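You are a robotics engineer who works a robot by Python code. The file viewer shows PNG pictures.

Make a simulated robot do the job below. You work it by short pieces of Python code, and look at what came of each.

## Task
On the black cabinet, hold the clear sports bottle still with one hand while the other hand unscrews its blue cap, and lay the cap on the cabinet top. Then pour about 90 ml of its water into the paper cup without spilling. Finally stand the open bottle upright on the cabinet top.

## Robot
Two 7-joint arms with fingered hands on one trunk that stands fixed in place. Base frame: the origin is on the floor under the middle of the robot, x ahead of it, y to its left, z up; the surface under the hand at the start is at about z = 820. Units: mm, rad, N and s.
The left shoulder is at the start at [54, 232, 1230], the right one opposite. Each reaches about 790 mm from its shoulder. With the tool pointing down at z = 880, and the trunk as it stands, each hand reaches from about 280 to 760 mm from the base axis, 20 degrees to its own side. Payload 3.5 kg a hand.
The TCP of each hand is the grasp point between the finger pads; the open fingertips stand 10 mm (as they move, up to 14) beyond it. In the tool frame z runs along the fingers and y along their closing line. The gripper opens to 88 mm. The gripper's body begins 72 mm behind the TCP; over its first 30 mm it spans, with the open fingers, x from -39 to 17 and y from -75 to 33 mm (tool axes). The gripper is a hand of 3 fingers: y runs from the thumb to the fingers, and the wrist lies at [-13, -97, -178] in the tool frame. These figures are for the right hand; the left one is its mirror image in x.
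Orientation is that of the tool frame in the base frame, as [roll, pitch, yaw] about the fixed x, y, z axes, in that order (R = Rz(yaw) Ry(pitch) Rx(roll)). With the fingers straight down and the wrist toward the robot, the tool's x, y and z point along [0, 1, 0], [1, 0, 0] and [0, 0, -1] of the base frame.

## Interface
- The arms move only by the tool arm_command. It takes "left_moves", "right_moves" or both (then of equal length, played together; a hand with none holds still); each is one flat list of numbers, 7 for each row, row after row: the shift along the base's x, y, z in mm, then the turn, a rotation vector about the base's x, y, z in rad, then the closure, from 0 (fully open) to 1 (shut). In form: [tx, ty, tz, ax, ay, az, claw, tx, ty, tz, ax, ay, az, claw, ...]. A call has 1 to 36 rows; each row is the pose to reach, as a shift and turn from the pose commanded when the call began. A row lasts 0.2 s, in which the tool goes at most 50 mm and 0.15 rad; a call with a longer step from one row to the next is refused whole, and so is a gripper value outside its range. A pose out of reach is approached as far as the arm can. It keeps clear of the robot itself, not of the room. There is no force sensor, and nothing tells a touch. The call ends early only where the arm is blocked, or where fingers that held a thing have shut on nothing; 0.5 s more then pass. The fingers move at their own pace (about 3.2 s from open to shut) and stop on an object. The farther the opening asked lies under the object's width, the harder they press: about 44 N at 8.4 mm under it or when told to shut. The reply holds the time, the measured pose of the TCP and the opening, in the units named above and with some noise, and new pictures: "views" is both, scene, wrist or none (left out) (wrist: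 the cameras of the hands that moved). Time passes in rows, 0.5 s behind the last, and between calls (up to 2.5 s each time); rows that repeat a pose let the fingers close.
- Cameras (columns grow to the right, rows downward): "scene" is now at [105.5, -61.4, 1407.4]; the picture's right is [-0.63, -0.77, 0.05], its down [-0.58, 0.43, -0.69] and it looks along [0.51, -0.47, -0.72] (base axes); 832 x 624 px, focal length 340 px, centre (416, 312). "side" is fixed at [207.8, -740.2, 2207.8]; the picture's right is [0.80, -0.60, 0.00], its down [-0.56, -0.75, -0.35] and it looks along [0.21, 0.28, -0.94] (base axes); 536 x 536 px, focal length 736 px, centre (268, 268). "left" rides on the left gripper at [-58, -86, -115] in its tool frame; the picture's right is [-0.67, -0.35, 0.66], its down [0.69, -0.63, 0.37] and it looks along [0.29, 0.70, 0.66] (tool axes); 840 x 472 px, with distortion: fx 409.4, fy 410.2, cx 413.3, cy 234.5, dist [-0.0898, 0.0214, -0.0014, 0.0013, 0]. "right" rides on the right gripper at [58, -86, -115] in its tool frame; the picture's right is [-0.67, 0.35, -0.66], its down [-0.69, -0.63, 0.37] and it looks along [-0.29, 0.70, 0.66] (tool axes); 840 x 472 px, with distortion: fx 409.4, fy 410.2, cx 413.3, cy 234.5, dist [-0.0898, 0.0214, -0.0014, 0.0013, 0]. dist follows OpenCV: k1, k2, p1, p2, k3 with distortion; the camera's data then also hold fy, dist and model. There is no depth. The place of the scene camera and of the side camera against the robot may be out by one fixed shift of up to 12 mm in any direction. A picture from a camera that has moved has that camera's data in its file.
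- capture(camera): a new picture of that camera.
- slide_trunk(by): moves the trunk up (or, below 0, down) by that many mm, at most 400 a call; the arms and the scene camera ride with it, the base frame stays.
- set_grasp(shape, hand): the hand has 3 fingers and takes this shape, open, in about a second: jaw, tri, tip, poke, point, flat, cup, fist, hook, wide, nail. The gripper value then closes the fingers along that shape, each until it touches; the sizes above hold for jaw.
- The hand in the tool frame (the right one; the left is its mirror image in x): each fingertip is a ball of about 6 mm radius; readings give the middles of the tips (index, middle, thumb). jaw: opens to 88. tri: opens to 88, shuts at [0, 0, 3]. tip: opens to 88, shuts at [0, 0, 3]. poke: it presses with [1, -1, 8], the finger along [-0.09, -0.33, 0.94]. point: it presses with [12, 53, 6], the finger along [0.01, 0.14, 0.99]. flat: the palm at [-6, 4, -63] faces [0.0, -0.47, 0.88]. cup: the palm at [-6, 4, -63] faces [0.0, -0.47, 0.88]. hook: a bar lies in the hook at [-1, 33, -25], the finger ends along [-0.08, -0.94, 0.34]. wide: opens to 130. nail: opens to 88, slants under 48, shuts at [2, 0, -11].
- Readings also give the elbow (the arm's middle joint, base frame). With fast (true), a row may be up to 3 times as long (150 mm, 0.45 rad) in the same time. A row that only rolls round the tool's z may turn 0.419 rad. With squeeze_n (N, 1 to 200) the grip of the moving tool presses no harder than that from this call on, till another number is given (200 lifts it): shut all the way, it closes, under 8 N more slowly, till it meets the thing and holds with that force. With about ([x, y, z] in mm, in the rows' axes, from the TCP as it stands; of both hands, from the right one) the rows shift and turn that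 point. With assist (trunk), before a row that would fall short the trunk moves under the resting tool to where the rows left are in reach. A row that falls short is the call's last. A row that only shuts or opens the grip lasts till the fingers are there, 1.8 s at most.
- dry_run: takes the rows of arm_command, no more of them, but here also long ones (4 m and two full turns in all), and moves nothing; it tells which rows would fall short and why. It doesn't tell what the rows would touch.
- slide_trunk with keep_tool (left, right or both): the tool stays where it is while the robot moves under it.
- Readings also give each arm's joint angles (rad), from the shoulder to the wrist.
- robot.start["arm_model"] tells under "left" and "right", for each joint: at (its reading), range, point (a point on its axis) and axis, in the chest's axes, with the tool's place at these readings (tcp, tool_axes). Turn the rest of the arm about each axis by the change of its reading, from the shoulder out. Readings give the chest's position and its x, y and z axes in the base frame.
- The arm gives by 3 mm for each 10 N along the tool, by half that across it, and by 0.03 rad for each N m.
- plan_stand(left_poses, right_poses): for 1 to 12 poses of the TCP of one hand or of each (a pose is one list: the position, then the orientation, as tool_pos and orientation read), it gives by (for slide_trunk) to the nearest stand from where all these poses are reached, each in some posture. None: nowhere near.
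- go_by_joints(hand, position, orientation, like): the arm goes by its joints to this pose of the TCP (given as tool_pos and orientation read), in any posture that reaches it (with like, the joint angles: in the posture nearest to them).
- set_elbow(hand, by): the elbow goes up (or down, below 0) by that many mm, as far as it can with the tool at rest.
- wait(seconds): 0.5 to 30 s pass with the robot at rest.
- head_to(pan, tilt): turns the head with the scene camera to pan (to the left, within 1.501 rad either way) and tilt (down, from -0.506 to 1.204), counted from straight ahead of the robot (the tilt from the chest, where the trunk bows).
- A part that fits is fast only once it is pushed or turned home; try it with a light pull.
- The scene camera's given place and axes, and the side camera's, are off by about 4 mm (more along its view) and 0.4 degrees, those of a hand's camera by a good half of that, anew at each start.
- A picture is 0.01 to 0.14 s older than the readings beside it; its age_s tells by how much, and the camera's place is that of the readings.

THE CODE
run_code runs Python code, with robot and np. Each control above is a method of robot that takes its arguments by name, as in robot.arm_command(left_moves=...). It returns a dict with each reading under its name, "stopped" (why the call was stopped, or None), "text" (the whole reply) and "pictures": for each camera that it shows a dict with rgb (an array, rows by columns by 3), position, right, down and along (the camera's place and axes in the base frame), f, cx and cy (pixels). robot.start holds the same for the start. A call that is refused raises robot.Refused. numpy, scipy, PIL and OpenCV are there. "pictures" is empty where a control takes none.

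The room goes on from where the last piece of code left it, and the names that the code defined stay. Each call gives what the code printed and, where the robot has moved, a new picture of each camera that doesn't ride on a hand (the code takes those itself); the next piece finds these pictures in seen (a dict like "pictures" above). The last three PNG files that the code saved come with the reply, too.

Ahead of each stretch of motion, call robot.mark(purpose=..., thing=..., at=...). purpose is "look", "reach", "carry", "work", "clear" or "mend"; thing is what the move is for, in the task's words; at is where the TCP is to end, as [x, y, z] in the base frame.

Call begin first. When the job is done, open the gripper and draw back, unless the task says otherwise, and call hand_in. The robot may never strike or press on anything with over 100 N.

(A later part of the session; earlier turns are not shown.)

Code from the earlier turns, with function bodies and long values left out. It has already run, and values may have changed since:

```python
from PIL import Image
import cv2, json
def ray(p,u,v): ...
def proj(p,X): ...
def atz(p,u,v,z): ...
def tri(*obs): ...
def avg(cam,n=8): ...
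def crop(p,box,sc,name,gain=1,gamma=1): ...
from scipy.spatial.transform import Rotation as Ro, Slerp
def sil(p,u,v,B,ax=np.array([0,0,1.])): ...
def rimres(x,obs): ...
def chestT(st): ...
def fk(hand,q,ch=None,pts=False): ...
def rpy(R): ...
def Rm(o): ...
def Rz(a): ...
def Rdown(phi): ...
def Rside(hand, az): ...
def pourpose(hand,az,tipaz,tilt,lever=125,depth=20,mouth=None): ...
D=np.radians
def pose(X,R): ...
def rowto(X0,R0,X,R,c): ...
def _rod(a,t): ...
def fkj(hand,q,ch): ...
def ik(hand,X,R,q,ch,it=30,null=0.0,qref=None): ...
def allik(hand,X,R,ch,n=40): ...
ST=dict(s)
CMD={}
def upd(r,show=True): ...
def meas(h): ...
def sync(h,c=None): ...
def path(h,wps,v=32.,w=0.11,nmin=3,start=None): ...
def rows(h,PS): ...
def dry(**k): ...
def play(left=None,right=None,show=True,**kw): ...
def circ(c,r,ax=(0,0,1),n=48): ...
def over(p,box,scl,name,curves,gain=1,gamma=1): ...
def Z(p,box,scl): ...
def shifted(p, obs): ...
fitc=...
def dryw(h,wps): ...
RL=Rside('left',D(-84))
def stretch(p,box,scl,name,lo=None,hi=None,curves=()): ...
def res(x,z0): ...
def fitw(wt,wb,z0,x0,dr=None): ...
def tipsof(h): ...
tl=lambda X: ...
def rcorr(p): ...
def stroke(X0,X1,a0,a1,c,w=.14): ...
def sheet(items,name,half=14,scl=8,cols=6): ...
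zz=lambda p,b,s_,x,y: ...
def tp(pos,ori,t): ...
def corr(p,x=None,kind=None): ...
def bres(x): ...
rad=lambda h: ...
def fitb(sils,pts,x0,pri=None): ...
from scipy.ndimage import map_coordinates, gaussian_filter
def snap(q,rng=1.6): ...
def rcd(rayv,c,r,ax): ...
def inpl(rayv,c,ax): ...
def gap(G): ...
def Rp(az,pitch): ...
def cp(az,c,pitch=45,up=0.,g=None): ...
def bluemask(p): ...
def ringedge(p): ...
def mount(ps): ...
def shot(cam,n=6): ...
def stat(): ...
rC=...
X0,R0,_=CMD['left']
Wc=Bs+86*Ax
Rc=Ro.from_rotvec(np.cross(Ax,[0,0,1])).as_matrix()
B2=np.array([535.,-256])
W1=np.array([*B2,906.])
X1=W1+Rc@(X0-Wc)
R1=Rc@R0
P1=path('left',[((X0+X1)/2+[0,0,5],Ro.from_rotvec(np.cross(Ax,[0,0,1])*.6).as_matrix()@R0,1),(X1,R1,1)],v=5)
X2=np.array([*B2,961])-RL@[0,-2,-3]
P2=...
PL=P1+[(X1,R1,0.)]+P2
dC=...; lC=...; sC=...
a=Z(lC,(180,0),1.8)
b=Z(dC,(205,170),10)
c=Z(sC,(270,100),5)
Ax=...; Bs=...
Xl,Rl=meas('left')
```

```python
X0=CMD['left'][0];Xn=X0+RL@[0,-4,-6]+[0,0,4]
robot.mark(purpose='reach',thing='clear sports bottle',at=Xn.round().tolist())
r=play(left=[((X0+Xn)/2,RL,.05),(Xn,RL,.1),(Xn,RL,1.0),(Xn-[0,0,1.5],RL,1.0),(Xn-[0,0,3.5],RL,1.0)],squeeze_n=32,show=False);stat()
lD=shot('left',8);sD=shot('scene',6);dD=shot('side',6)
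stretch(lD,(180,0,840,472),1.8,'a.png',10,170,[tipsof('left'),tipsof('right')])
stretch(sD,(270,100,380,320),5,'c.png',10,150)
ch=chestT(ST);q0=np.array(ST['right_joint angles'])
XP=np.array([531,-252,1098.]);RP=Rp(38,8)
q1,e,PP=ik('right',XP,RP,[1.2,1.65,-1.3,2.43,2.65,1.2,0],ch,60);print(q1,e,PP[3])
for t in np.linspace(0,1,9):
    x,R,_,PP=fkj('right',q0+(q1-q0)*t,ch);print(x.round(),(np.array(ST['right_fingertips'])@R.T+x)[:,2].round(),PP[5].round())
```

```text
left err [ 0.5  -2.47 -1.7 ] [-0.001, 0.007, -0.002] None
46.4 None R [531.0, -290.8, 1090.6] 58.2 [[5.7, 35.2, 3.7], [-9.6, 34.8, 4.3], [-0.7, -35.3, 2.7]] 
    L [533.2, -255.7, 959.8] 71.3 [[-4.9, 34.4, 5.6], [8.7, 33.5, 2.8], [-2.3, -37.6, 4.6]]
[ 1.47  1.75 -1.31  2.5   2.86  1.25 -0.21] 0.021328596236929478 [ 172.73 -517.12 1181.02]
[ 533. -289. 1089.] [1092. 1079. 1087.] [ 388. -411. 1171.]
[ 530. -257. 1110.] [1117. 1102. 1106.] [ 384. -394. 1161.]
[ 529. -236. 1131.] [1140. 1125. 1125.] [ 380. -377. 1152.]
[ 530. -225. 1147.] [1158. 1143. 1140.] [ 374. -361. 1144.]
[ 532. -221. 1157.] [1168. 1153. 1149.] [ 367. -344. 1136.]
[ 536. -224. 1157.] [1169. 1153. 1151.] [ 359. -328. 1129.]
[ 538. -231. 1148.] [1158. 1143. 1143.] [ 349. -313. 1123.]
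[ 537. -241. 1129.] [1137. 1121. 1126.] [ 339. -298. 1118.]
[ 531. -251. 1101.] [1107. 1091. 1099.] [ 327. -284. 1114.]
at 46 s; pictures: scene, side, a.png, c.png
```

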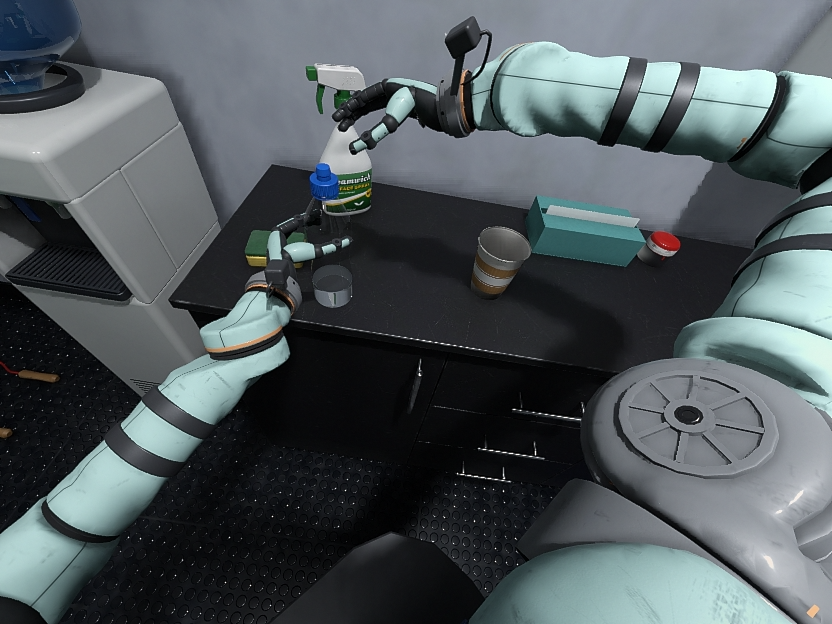

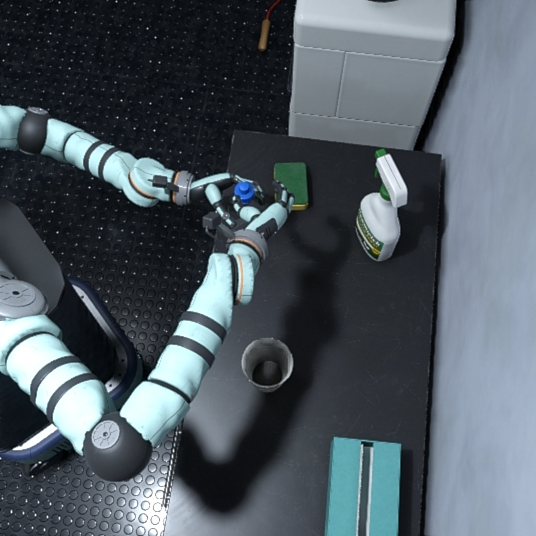

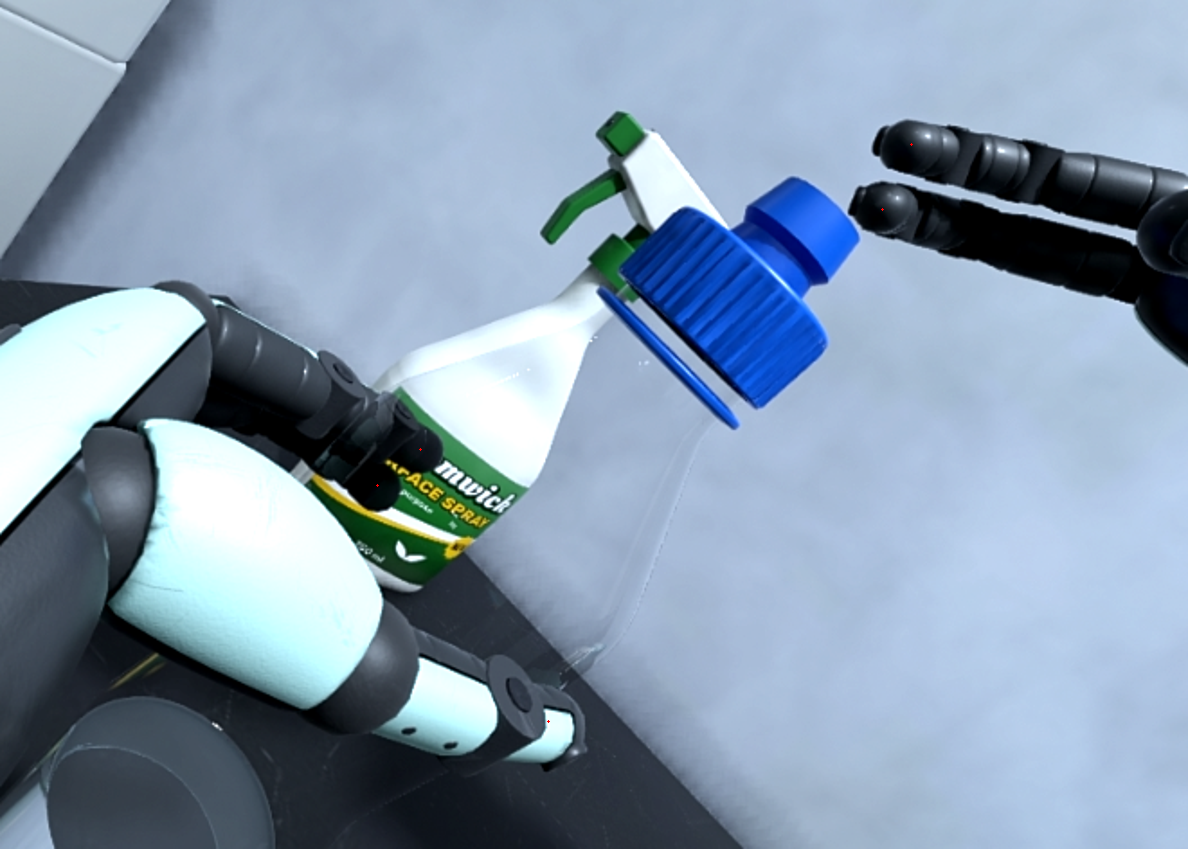

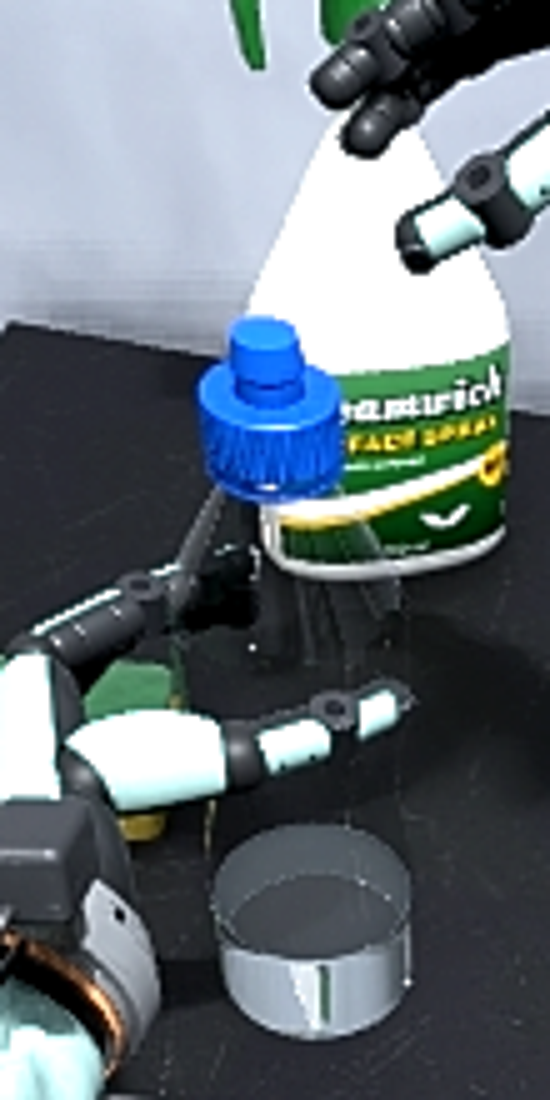

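```python
a=Z(lD,(180,0),1.8);c=Z(sD,(270,100),5)
n=tri(a(828,207),c(264,333));print(n)
CAP=np.array([530.6,-252,1033.])
for az in(30,40,50):
    RP=Rp(az,2);XP=CAP+[0,0,50]-15*RP[:,2]
    q1,e,PP=ik('right',XP,RP,[1.3,1.65,-1.5,2.43,2.55,1.2,0],ch,60);print(az,'pre',q1,round(e,4),PP[3].round())
q=q1
for az in range(30,160,10):
    q,e,PP=ik('right',CAP+[0,0,2],Rp(az,2),q,ch,40,null=.05);print(az,q,round(e,4),PP[3].round(),PP[5].round())
```

```text
(array([ 530.26, -252.08, 1056.8 ]), [np.float64(0.22185090901481982), np.float64(0.22185090901503865)])
30 pre [ 1.43  1.66 -1.38  2.51  2.56  1.64 -0.22] 0.0917 [ 196. -513. 1165.]
40 pre [ 1.4   1.79 -1.4   2.51  2.6   1.21  0.03] 0.0068 [ 159. -521. 1178.]
50 pre [ 1.36  1.87 -1.4   2.43  2.52  0.84  0.32] 0.0 [ 136. -524. 1186.]
30 [ 1.33  1.53 -1.44  2.48  2.37  1.7  -0.2 ] 0.0 [ 225. -506. 1134.] [ 324. -256. 1032.]
40 [ 1.3   1.65 -1.45  2.45  2.4   1.32  0.04] 0.0 [ 193. -517. 1149.] [ 328. -292. 1032.]
50 [ 1.27  1.73 -1.45  2.38  2.33  0.97  0.31] 0.0 [ 171. -523. 1159.] [ 338. -327. 1032.]
60 [ 1.23  1.77 -1.41  2.27  2.12  0.69  0.67] 0.0 [ 159. -525. 1164.] [ 354. -359. 1032.]
70 [ 1.17  1.77 -1.35  2.15  1.66  0.52  1.21] 0.0 [ 158. -525. 1161.] [ 375. -388. 1032.]
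80 [ 1.17  1.74 -1.34  2.01  1.02  0.54  1.81] 0.0 [ 167. -524. 1156.] [ 401. -413. 1032.]
90 [ 1.26  1.68 -1.41  1.85  0.56  0.71  2.17] 0.0 [ 184. -520. 1151.] [ 431. -433. 1032.]
100 [ 1.32  1.6  -1.46  1.68  0.26  0.95  2.31] 0.0 [ 207. -513. 1143.] [ 464. -448. 1032.]
110 [ 1.37  1.5  -1.49  1.5   0.04  1.22  2.35] 0.0 [ 234. -501. 1134.] [ 499. -456. 1032.]
120 [ 1.41  1.38 -1.5   1.3  -0.15  1.5   2.33] 0.0 [ 263. -484. 1123.] [ 535. -459. 1032.]
130 [ 1.44  1.25 -1.51  1.09 -0.35  1.81  2.25] 0.0 [ 295. -460. 1111.] [ 571. -455. 1032.]
140 [ 1.48  1.09 -1.51  0.84 -0.59  2.18  2.08] 0.0 [ 326. -426. 1099.] [ 605. -445. 1032.]
150 [ 1.5   0.87 -1.49  0.47 -1.18  2.86  1.59] 0.0 [ 360. -372. 1080.] [ 638. -429. 1032.]
at 46 s; pictures: none, as the robot has not moved
```

```python
RP=Rp(46,2);XP=CAP+[0,0,58]-8*RP[:,2]
q1,e,PP=ik('right',XP,RP,[1.3,1.8,-1.4,2.43,2.55,1.0,0.2],ch,60);print(q1,e)
print([ (np.array(ST['right_fingertips'])@fkj('right',q0+(q1-q0)*t,ch)[1].T+fkj('right',q0+(q1-q0)*t,ch)[0])[:,2].min().round() for t in np.linspace(0,1,9)])
robot.mark(purpose='reach',thing='blue cap',at=[529,-254,1035])
r=robot.go_by_joints(hand='right',position=XP.tolist(),orientation=rpy(RP).tolist(),like=q1.tolist());upd(r)
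CMD['right']=[XP,RP,CMD['right'][2]]
print(meas('right')[0]-XP,Ro.from_matrix(meas('right')[1]@RP.T).as_rotvec()*1000)
lD=shot('left',6);sD=shot('scene',6)
stretch(lD,(180,0,840,472),1.8,'a.png',10,170,[tipsof('left'),tipsof('right')])
```

```text
[ 1.37  1.83 -1.35  2.46  2.63  0.98  0.15] 4.7110448761103596e-05
[np.float64(1079.0), np.float64(1090.0), np.float64(1100.0), np.float64(1110.0), np.float64(1115.0), np.float64(1116.0), np.float64(1111.0), np.float64(1099.0), np.float64(1082.0)]
clock: 48.9
left_tool_pos: [533.0, -256.0, 960.1]
left_orientation: [-1.827, 1.56, 2.989]
left_width: 70.3
left_shape: jaw
left_fingertips: [[-5.0, 33.1, 6.5], [8.7, 33.5, 2.8], [-0.7, -38.1, 5.0]]
left_joint angles: [1.047, 0.021, -0.899, 1.405, -0.218, -0.562, 2.728]
left_elbow: [308.9, 173.1, 901.0]
right_tool_pos: [524.3, -257.7, 1091.4]
right_orientation: [-3.081, -1.533, 0.746]
right_width: 58.7
right_shape: jaw
right_fingertips: [[5.7, 35.2, 3.7], [-9.6, 34.8, 4.3], [-0.7, -35.3, 2.7]]
right_joint angles: [1.309, 1.817, -1.288, 2.452, 2.632, 0.981, 0.143]
right_elbow: [150.5, -520.4, 1180.3]
trunk travel left (down, up): [-182.0, 273.0]
chest position: [31.5, -1.8, 1101.4]
chest axes: [[0.9803, 0.0003, -0.1977], [0.0, 1.0, 0.0014], [0.1977, -0.0014, 0.9803]]
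head pan, tilt: [-0.689, 0.737]
[-0.75  0.05  0.12] [-0.45  3.6   3.7 ]
at 49 s; pictures: scene, side, a.png
```

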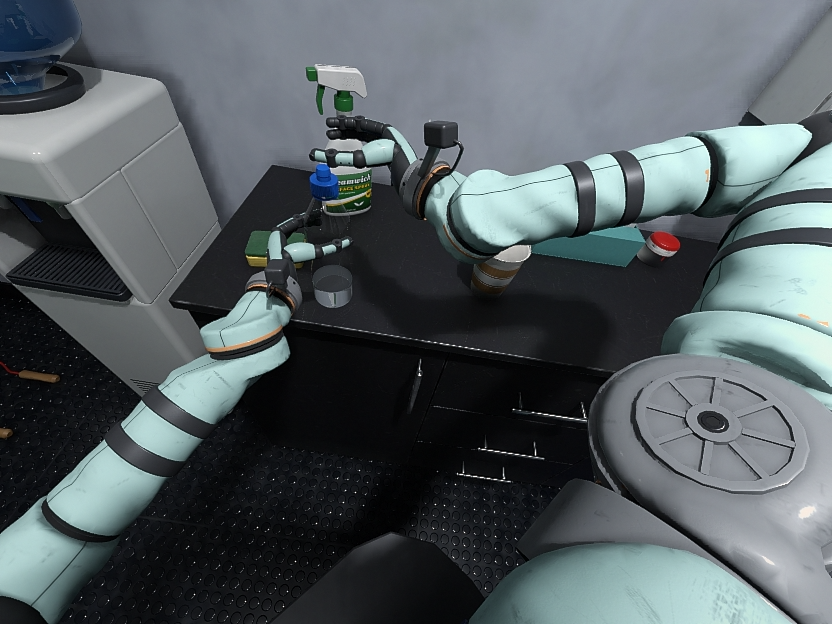

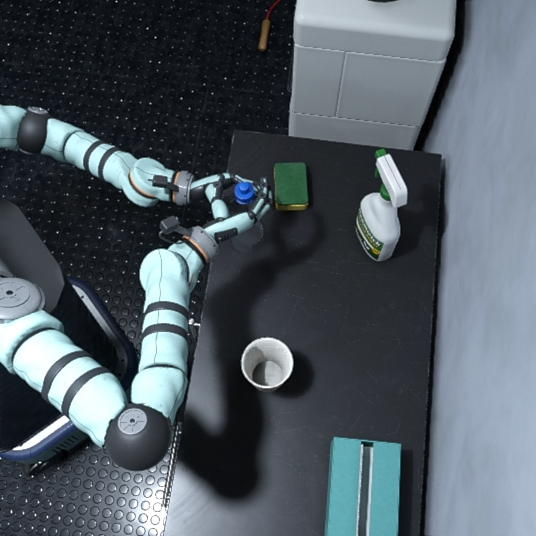

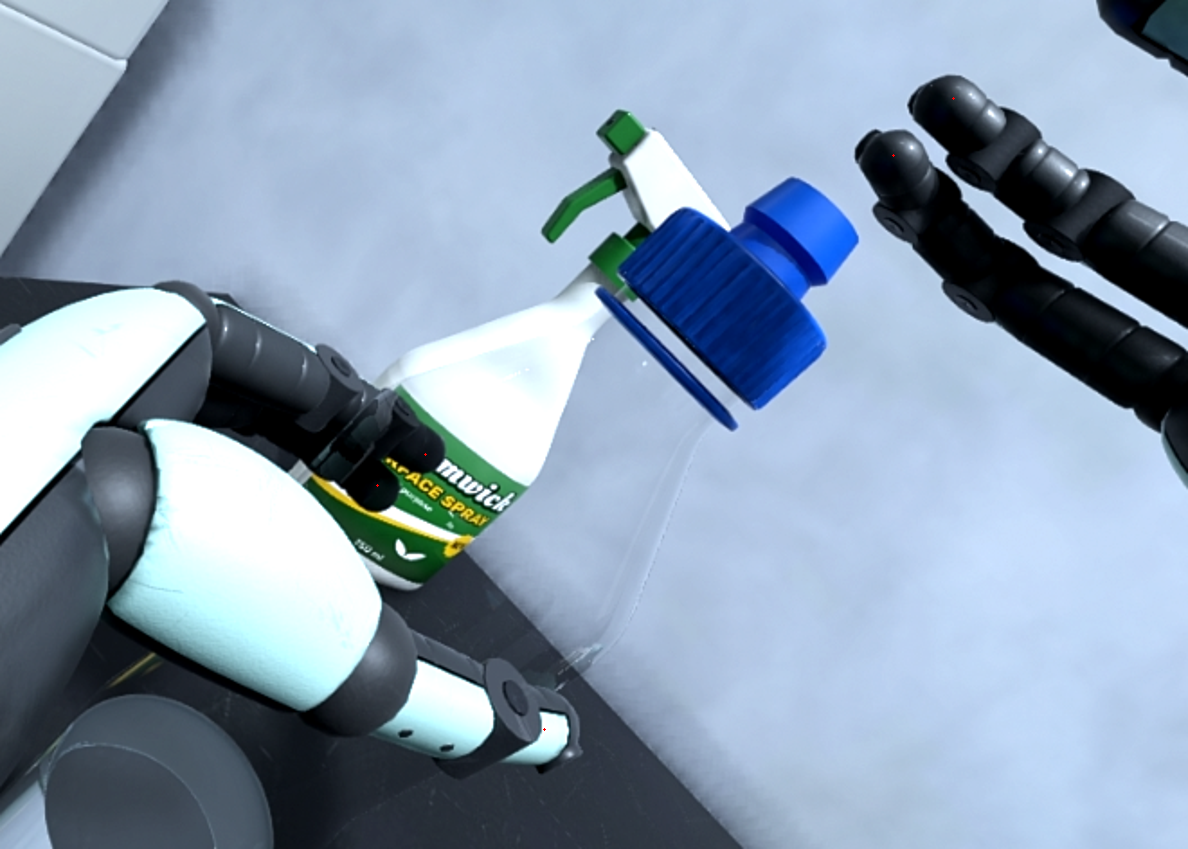

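```python
AX=np.array([0,0,1.]);RT=np.eye(3);G=np.array([-2.2,-.3,2.5]);CAP=np.array([530.4,-252,1033.])
PR=path('right',[cp(40,.47,2)],v=18)
print(dryw('right',PR+[cp(a,.47,2) for a in range(45,155,5)]))
if dry(right=PR):
    r=play(right=PR,show=False);stat()
    lE=shot('left',8);rE=shot('right',5);sE=shot('scene',6)
    cc=[tipsof('right'),circ(CAP+8*AX,17,AX)]
    stretch(lE,(490,80,690,260),5.5,'a.png',0,130,cc)
    stretch(rE,(280,180,520,440),4,'b.png',0,150,cc)
    stretch(sE,(290,140,370,220),10,'c.png',0,150,cc)
```

```text
every row is in reach
DRY every row is in reach
right err [-0.04 -1.11  0.21] [0.001, -0.004, 0.002] None
50.3 None R [528.7, -254.9, 1035.5] 45.7 [[4.2, 28.9, 3.8], [-9.2, 28.5, 2.8], [-0.2, -29.4, 2.5]] 
    L [532.9, -255.9, 960.0] 70.3 [[-5.4, 33.7, 6.1], [8.7, 33.5, 2.8], [-0.6, -38.4, 4.1]]
at 50 s; pictures: scene, side, a.png, b.png, c.png
```

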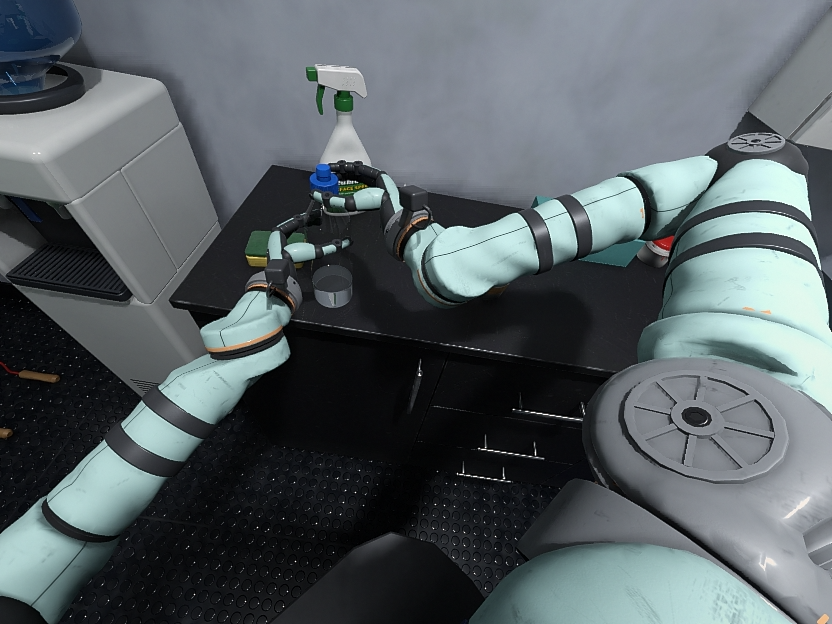

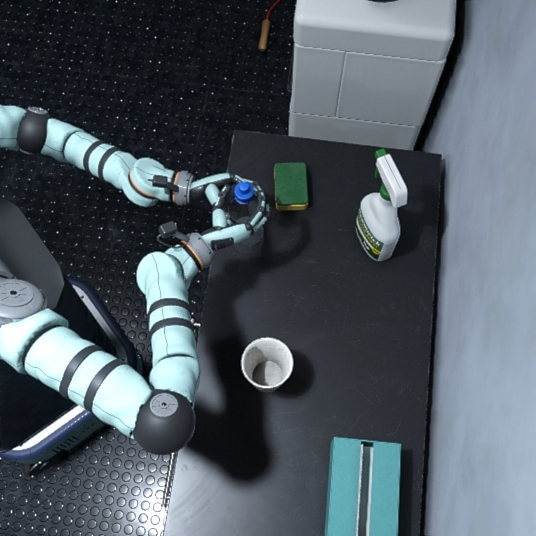

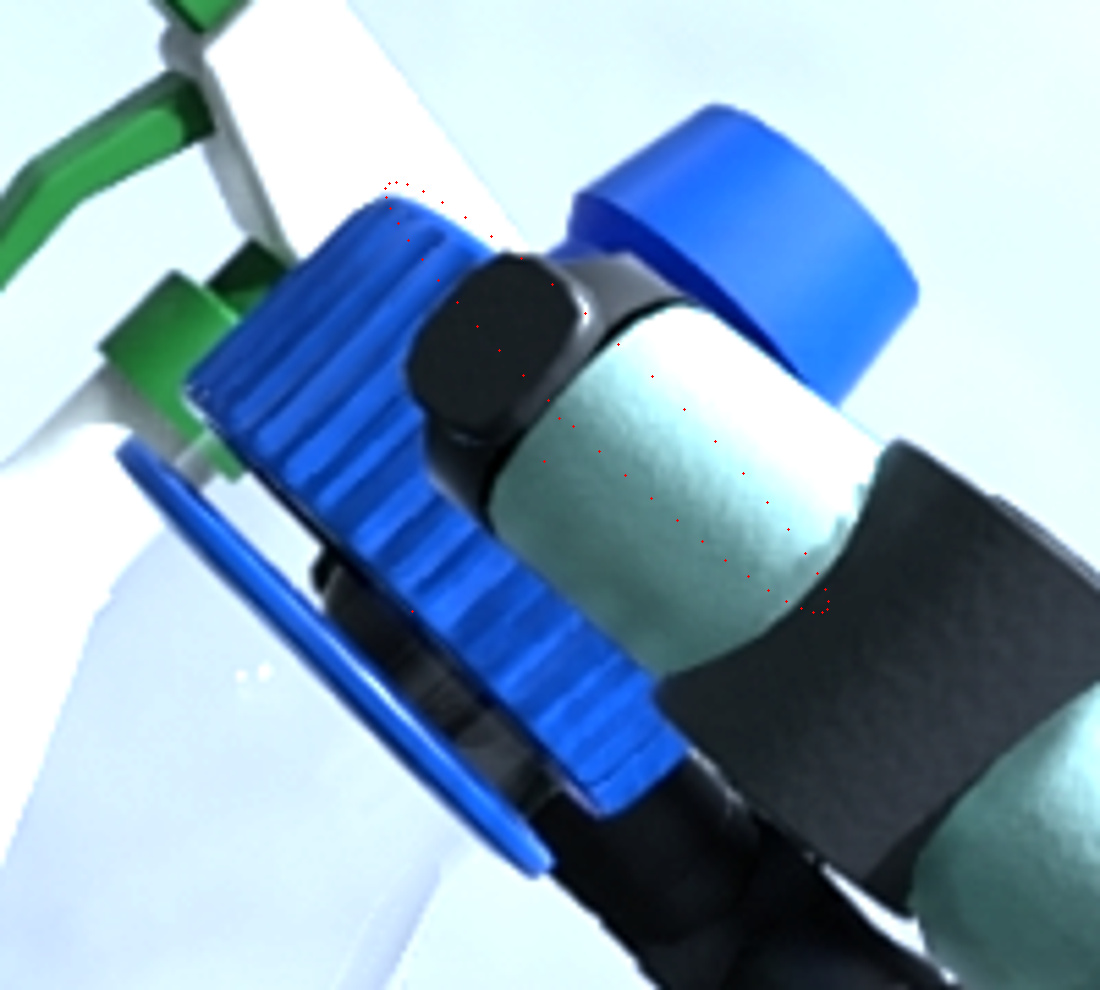

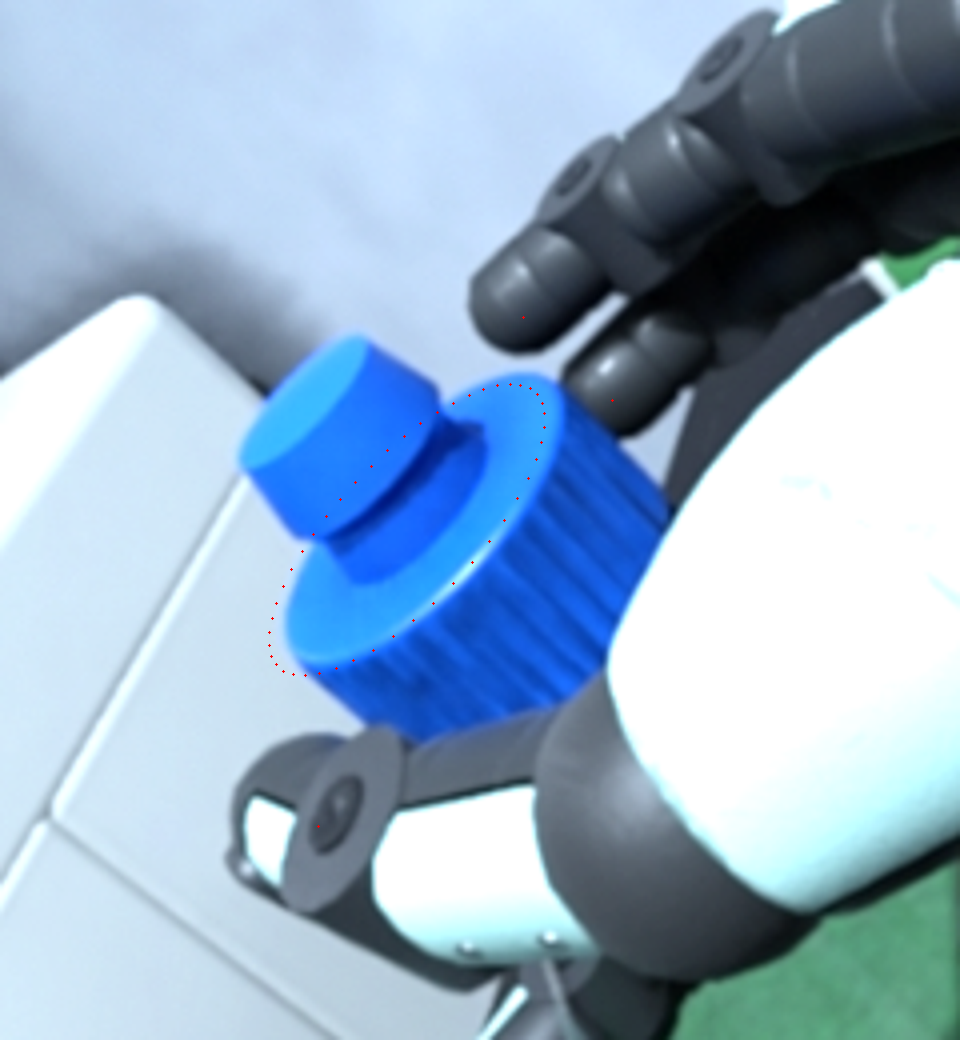

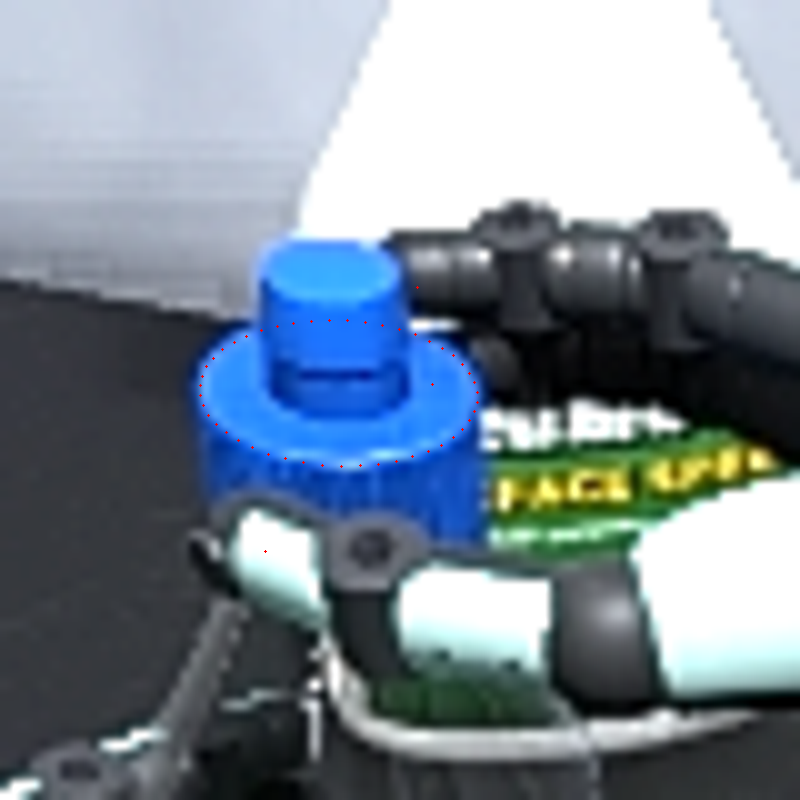

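```python
r=play(right=[cp(40,1.0,2)],squeeze_n=200,show=False);stat()
def look3():
    global lE,rE,sE
    lE=shot('left',6);rE=shot('right',4);sE=shot('scene',5)
    cc=[tipsof('right'),circ(CAP+8*AX,17,AX)]
    stretch(lE,(480,70,720,280),4.5,'a.png',0,150,cc)
    stretch(rE,(280,180,520,440),3.5,'b.png',0,170,cc)
    stretch(sE,(290,140,370,220),9,'c.png',0,170,cc)
look3()
```

```text
right err [ 0.06 -0.71  0.61] [-0.001, -0.004, 0.002] None
51.8 None R [528.8, -254.5, 1035.9] 22.7 [[4.9, 19.7, 3.0], [-10.8, 20.6, 2.9], [-0.6, -18.3, 2.7]] 
    L [532.7, -255.9, 960.0] 70.3 [[-5.4, 33.7, 6.1], [9.5, 33.5, 4.3], [-0.6, -38.4, 4.1]]
at 52 s; pictures: scene, side, a.png, b.png, c.png
```

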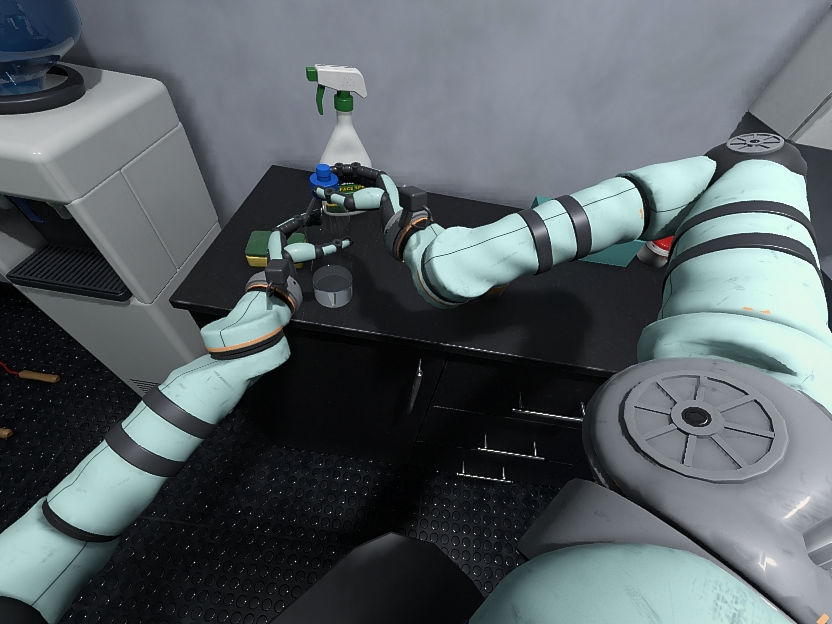

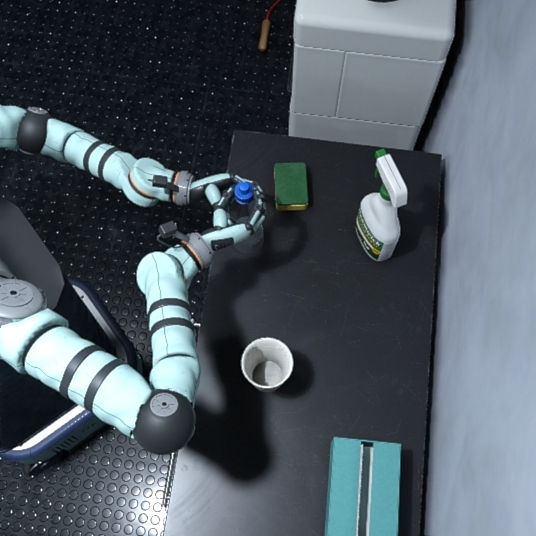

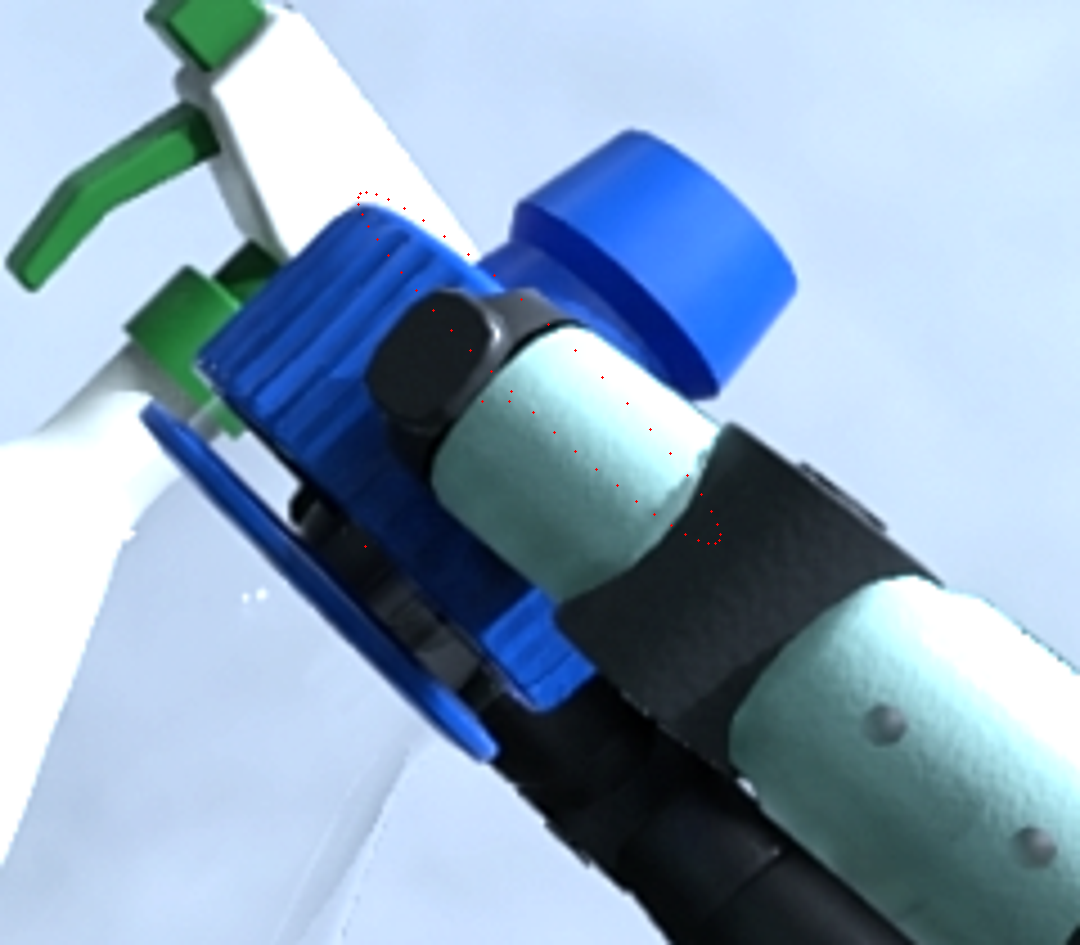

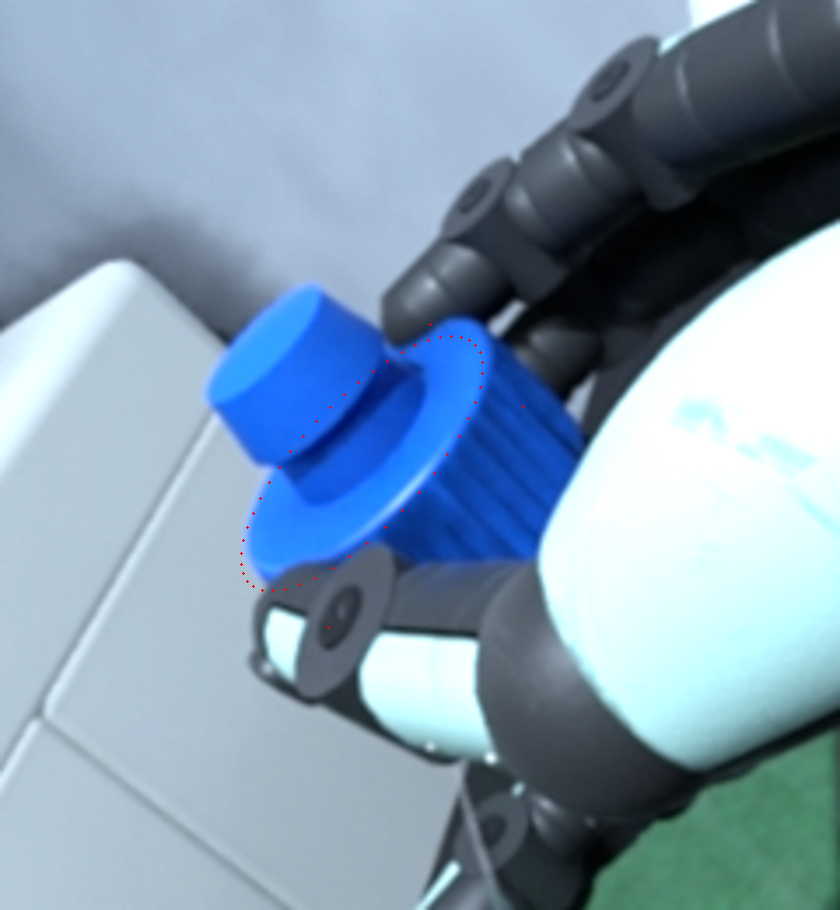

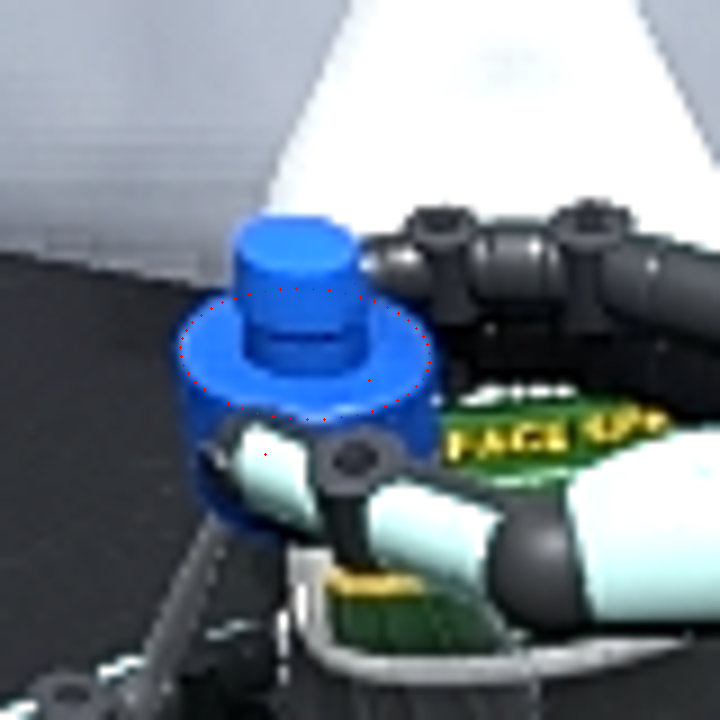

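```python
l0,r0=lE,rE
robot.mark(purpose='work',thing='blue cap',at=[531,-254,1035])
r=play(right=[cp(a,1.0,2,-.6) for a in(42,46,49,52)],show=False);stat()
look3()
def side(ps,box,scl,name,gain=1.8):
    ims=[crop(p,box,scl,name,gain,.8) for p in ps];W=Image.new('RGB',(sum(i.width for i in ims),ims[0].height))
    for k,i in enumerate(ims): W.paste(i,(k*i.width,0))
    W.save(name)
side([r0,rE],(330,240,460,390),5,'b.png',1.5)
```

```text
right err [ 0.45 -0.61  4.61] [-0.008, -0.016, -0.016] None
53.0 None R [529.6, -254.7, 1039.3] 18.6 [[6.1, 12.0, 1.6], [-11.9, 20.3, 2.5], [-2.6, -18.4, 1.9]] 
    L [532.9, -255.7, 960.1] 71.6 [[-5.1, 35.4, 5.9], [9.5, 33.5, 4.3], [-0.6, -38.4, 4.1]]
at 53 s; pictures: scene, side, a.png, c.png, b.png
```

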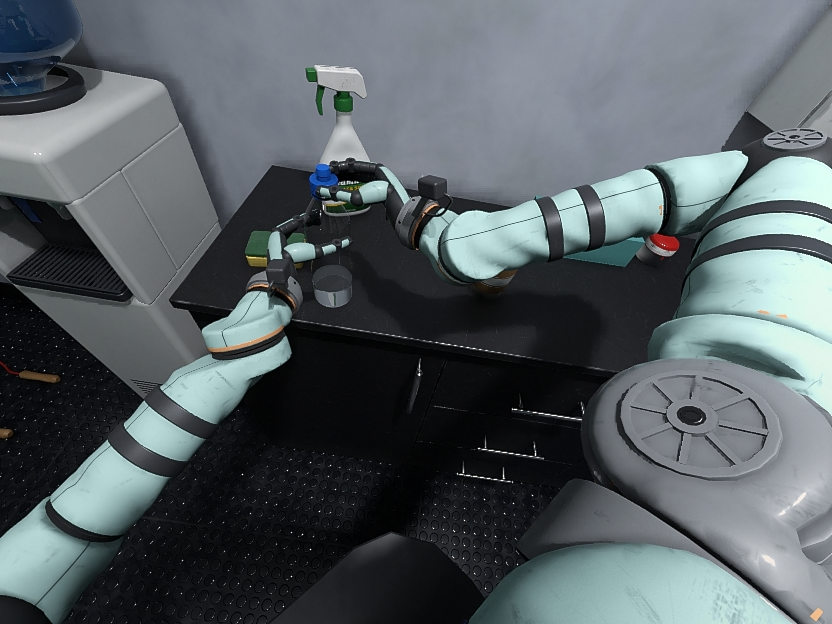

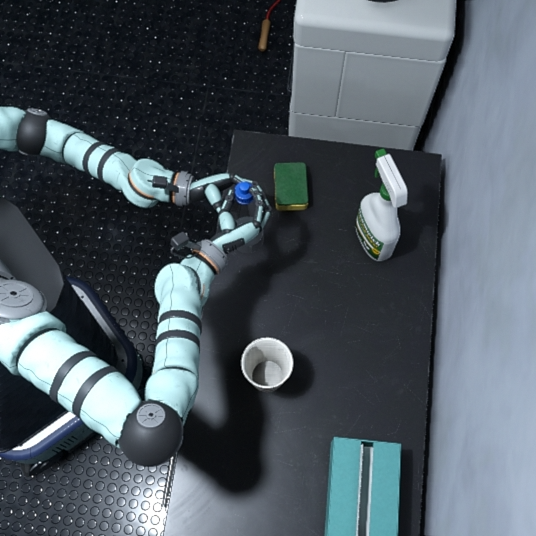

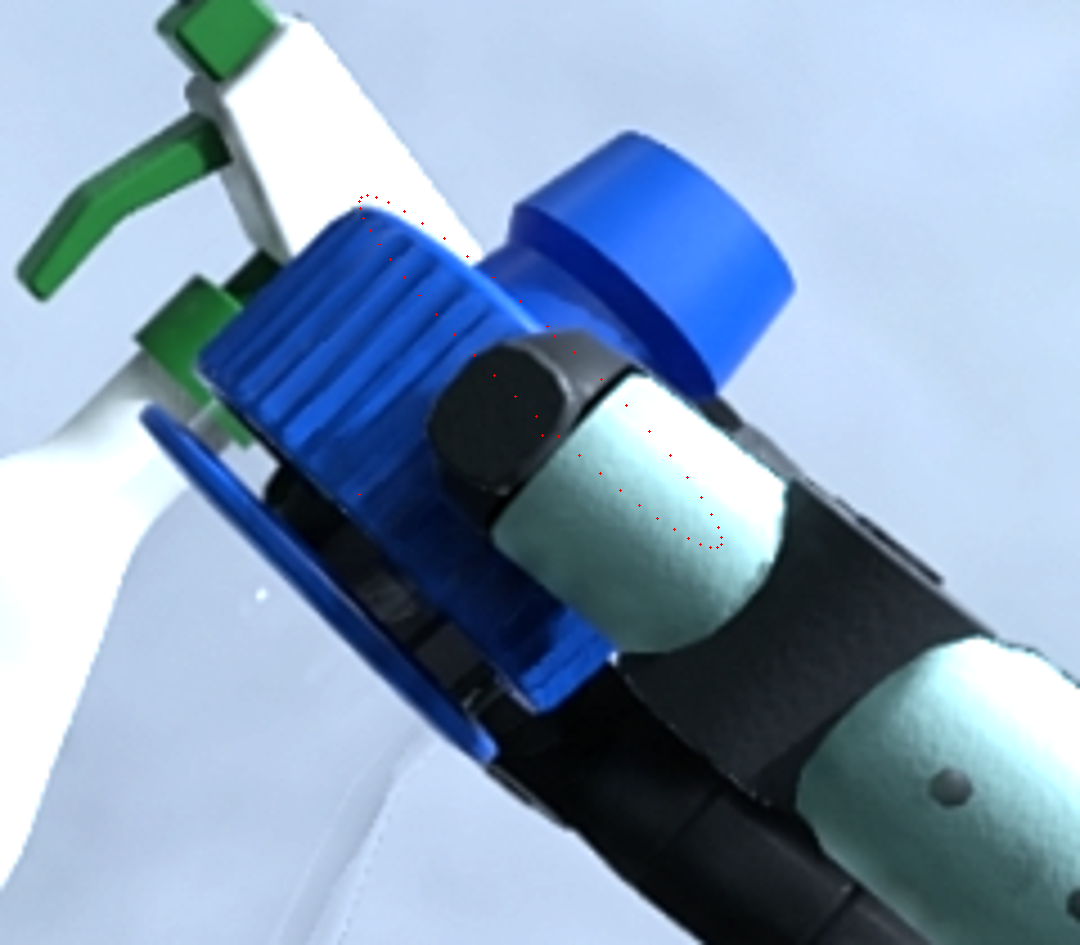

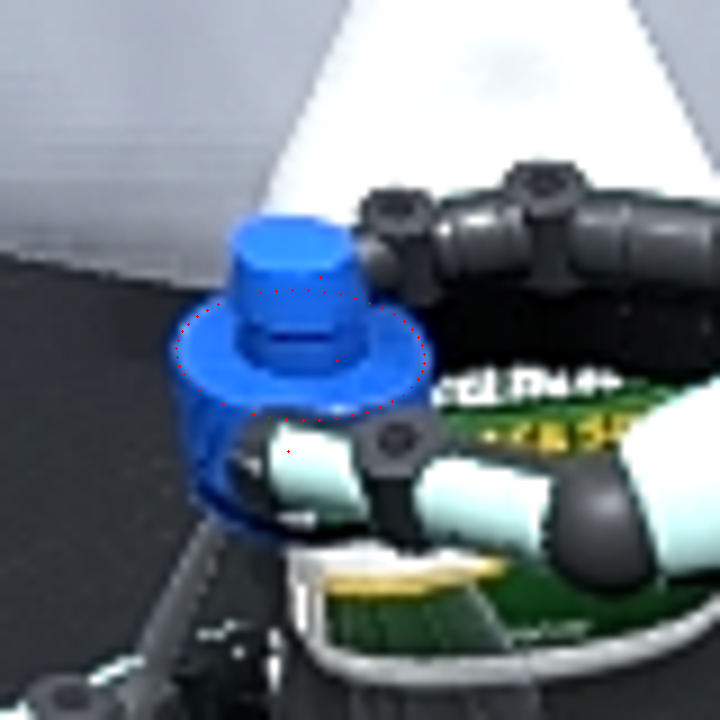

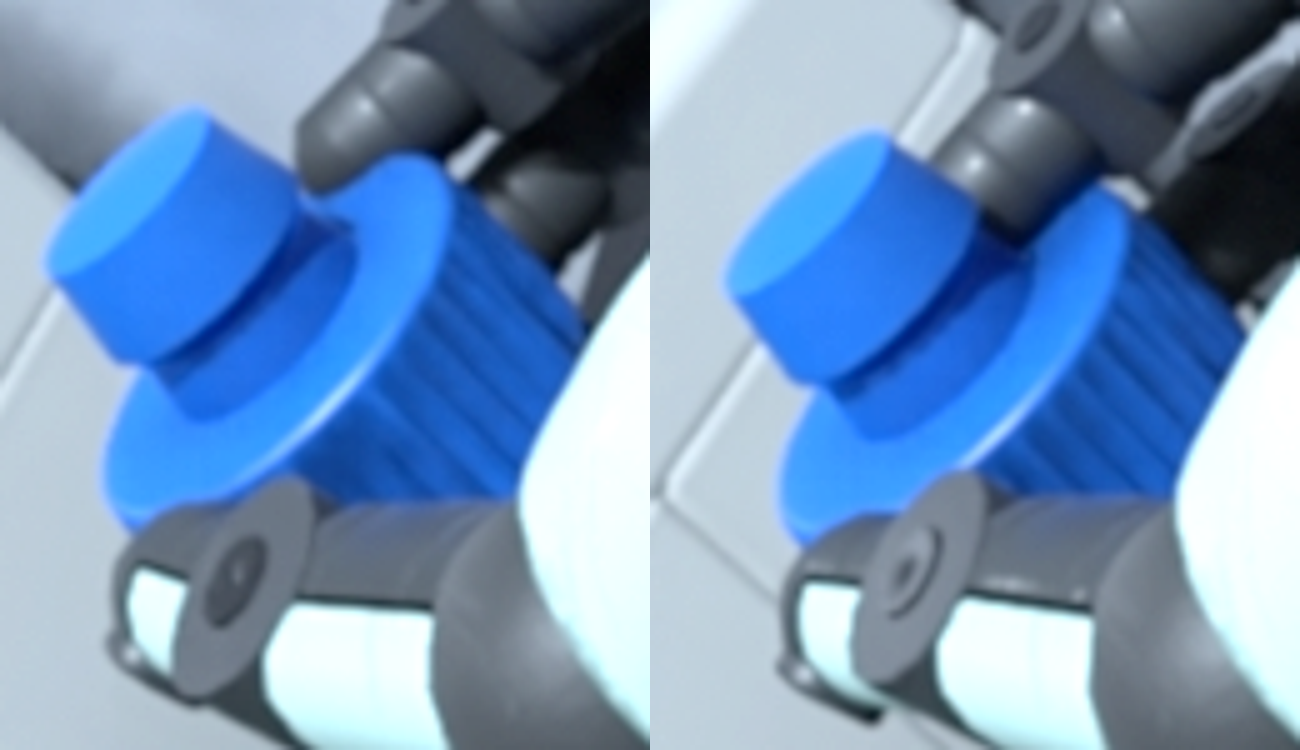

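```python
l1,r1=lE,rE
r=play(right=[cp(a,1.0,2,-.6) for a in(54,58,62,65,67)],show=False);stat()
look3();l2,r2=lE,rE
def unwrap(p,a0,a1,c=None):
    c=CAP if c is None else c;az=D(np.arange(a0,a1,.125));zs=np.arange(10,-16,-.2)
    A_,Z_=np.meshgrid(az,zs);X=c+np.stack([17*np.cos(A_),17*np.sin(A_),Z_],-1).reshape(-1,3)
    uv=proj(p,X).reshape(*A_.shape,2).astype(np.float32);im=cv2.remap(p['rgb'],uv[...,0],uv[...,1],cv2.INTER_CUBIC)[...,2].astype(float)
    im=im/(gaussian_filter(im,(3,30))+2);return (np.clip((im-.6)/.75,0,1)*255).astype(np.uint8)
Image.fromarray(np.vstack([unwrap(p,65,205) for p in(lD,l0,l1,l2)])).save('c.png')
side([r1,rE],(330,240,460,390),5,'b.png',1.5)
```

```text
right err [-0.13  0.75  5.21] [0.002, -0.015, -0.01] None
54.2 None R [529.6, -253.6, 1039.9] 18.4 [[6.1, 12.0, 1.6], [-11.9, 20.3, 2.5], [-2.6, -18.4, 1.9]] 
    L [532.9, -255.5, 960.1] 71.6 [[-5.5, 34.0, 5.6], [9.5, 33.5, 4.3], [-0.6, -38.4, 4.1]]
at 54 s; pictures: scene, side, a.png, c.png, b.png
```

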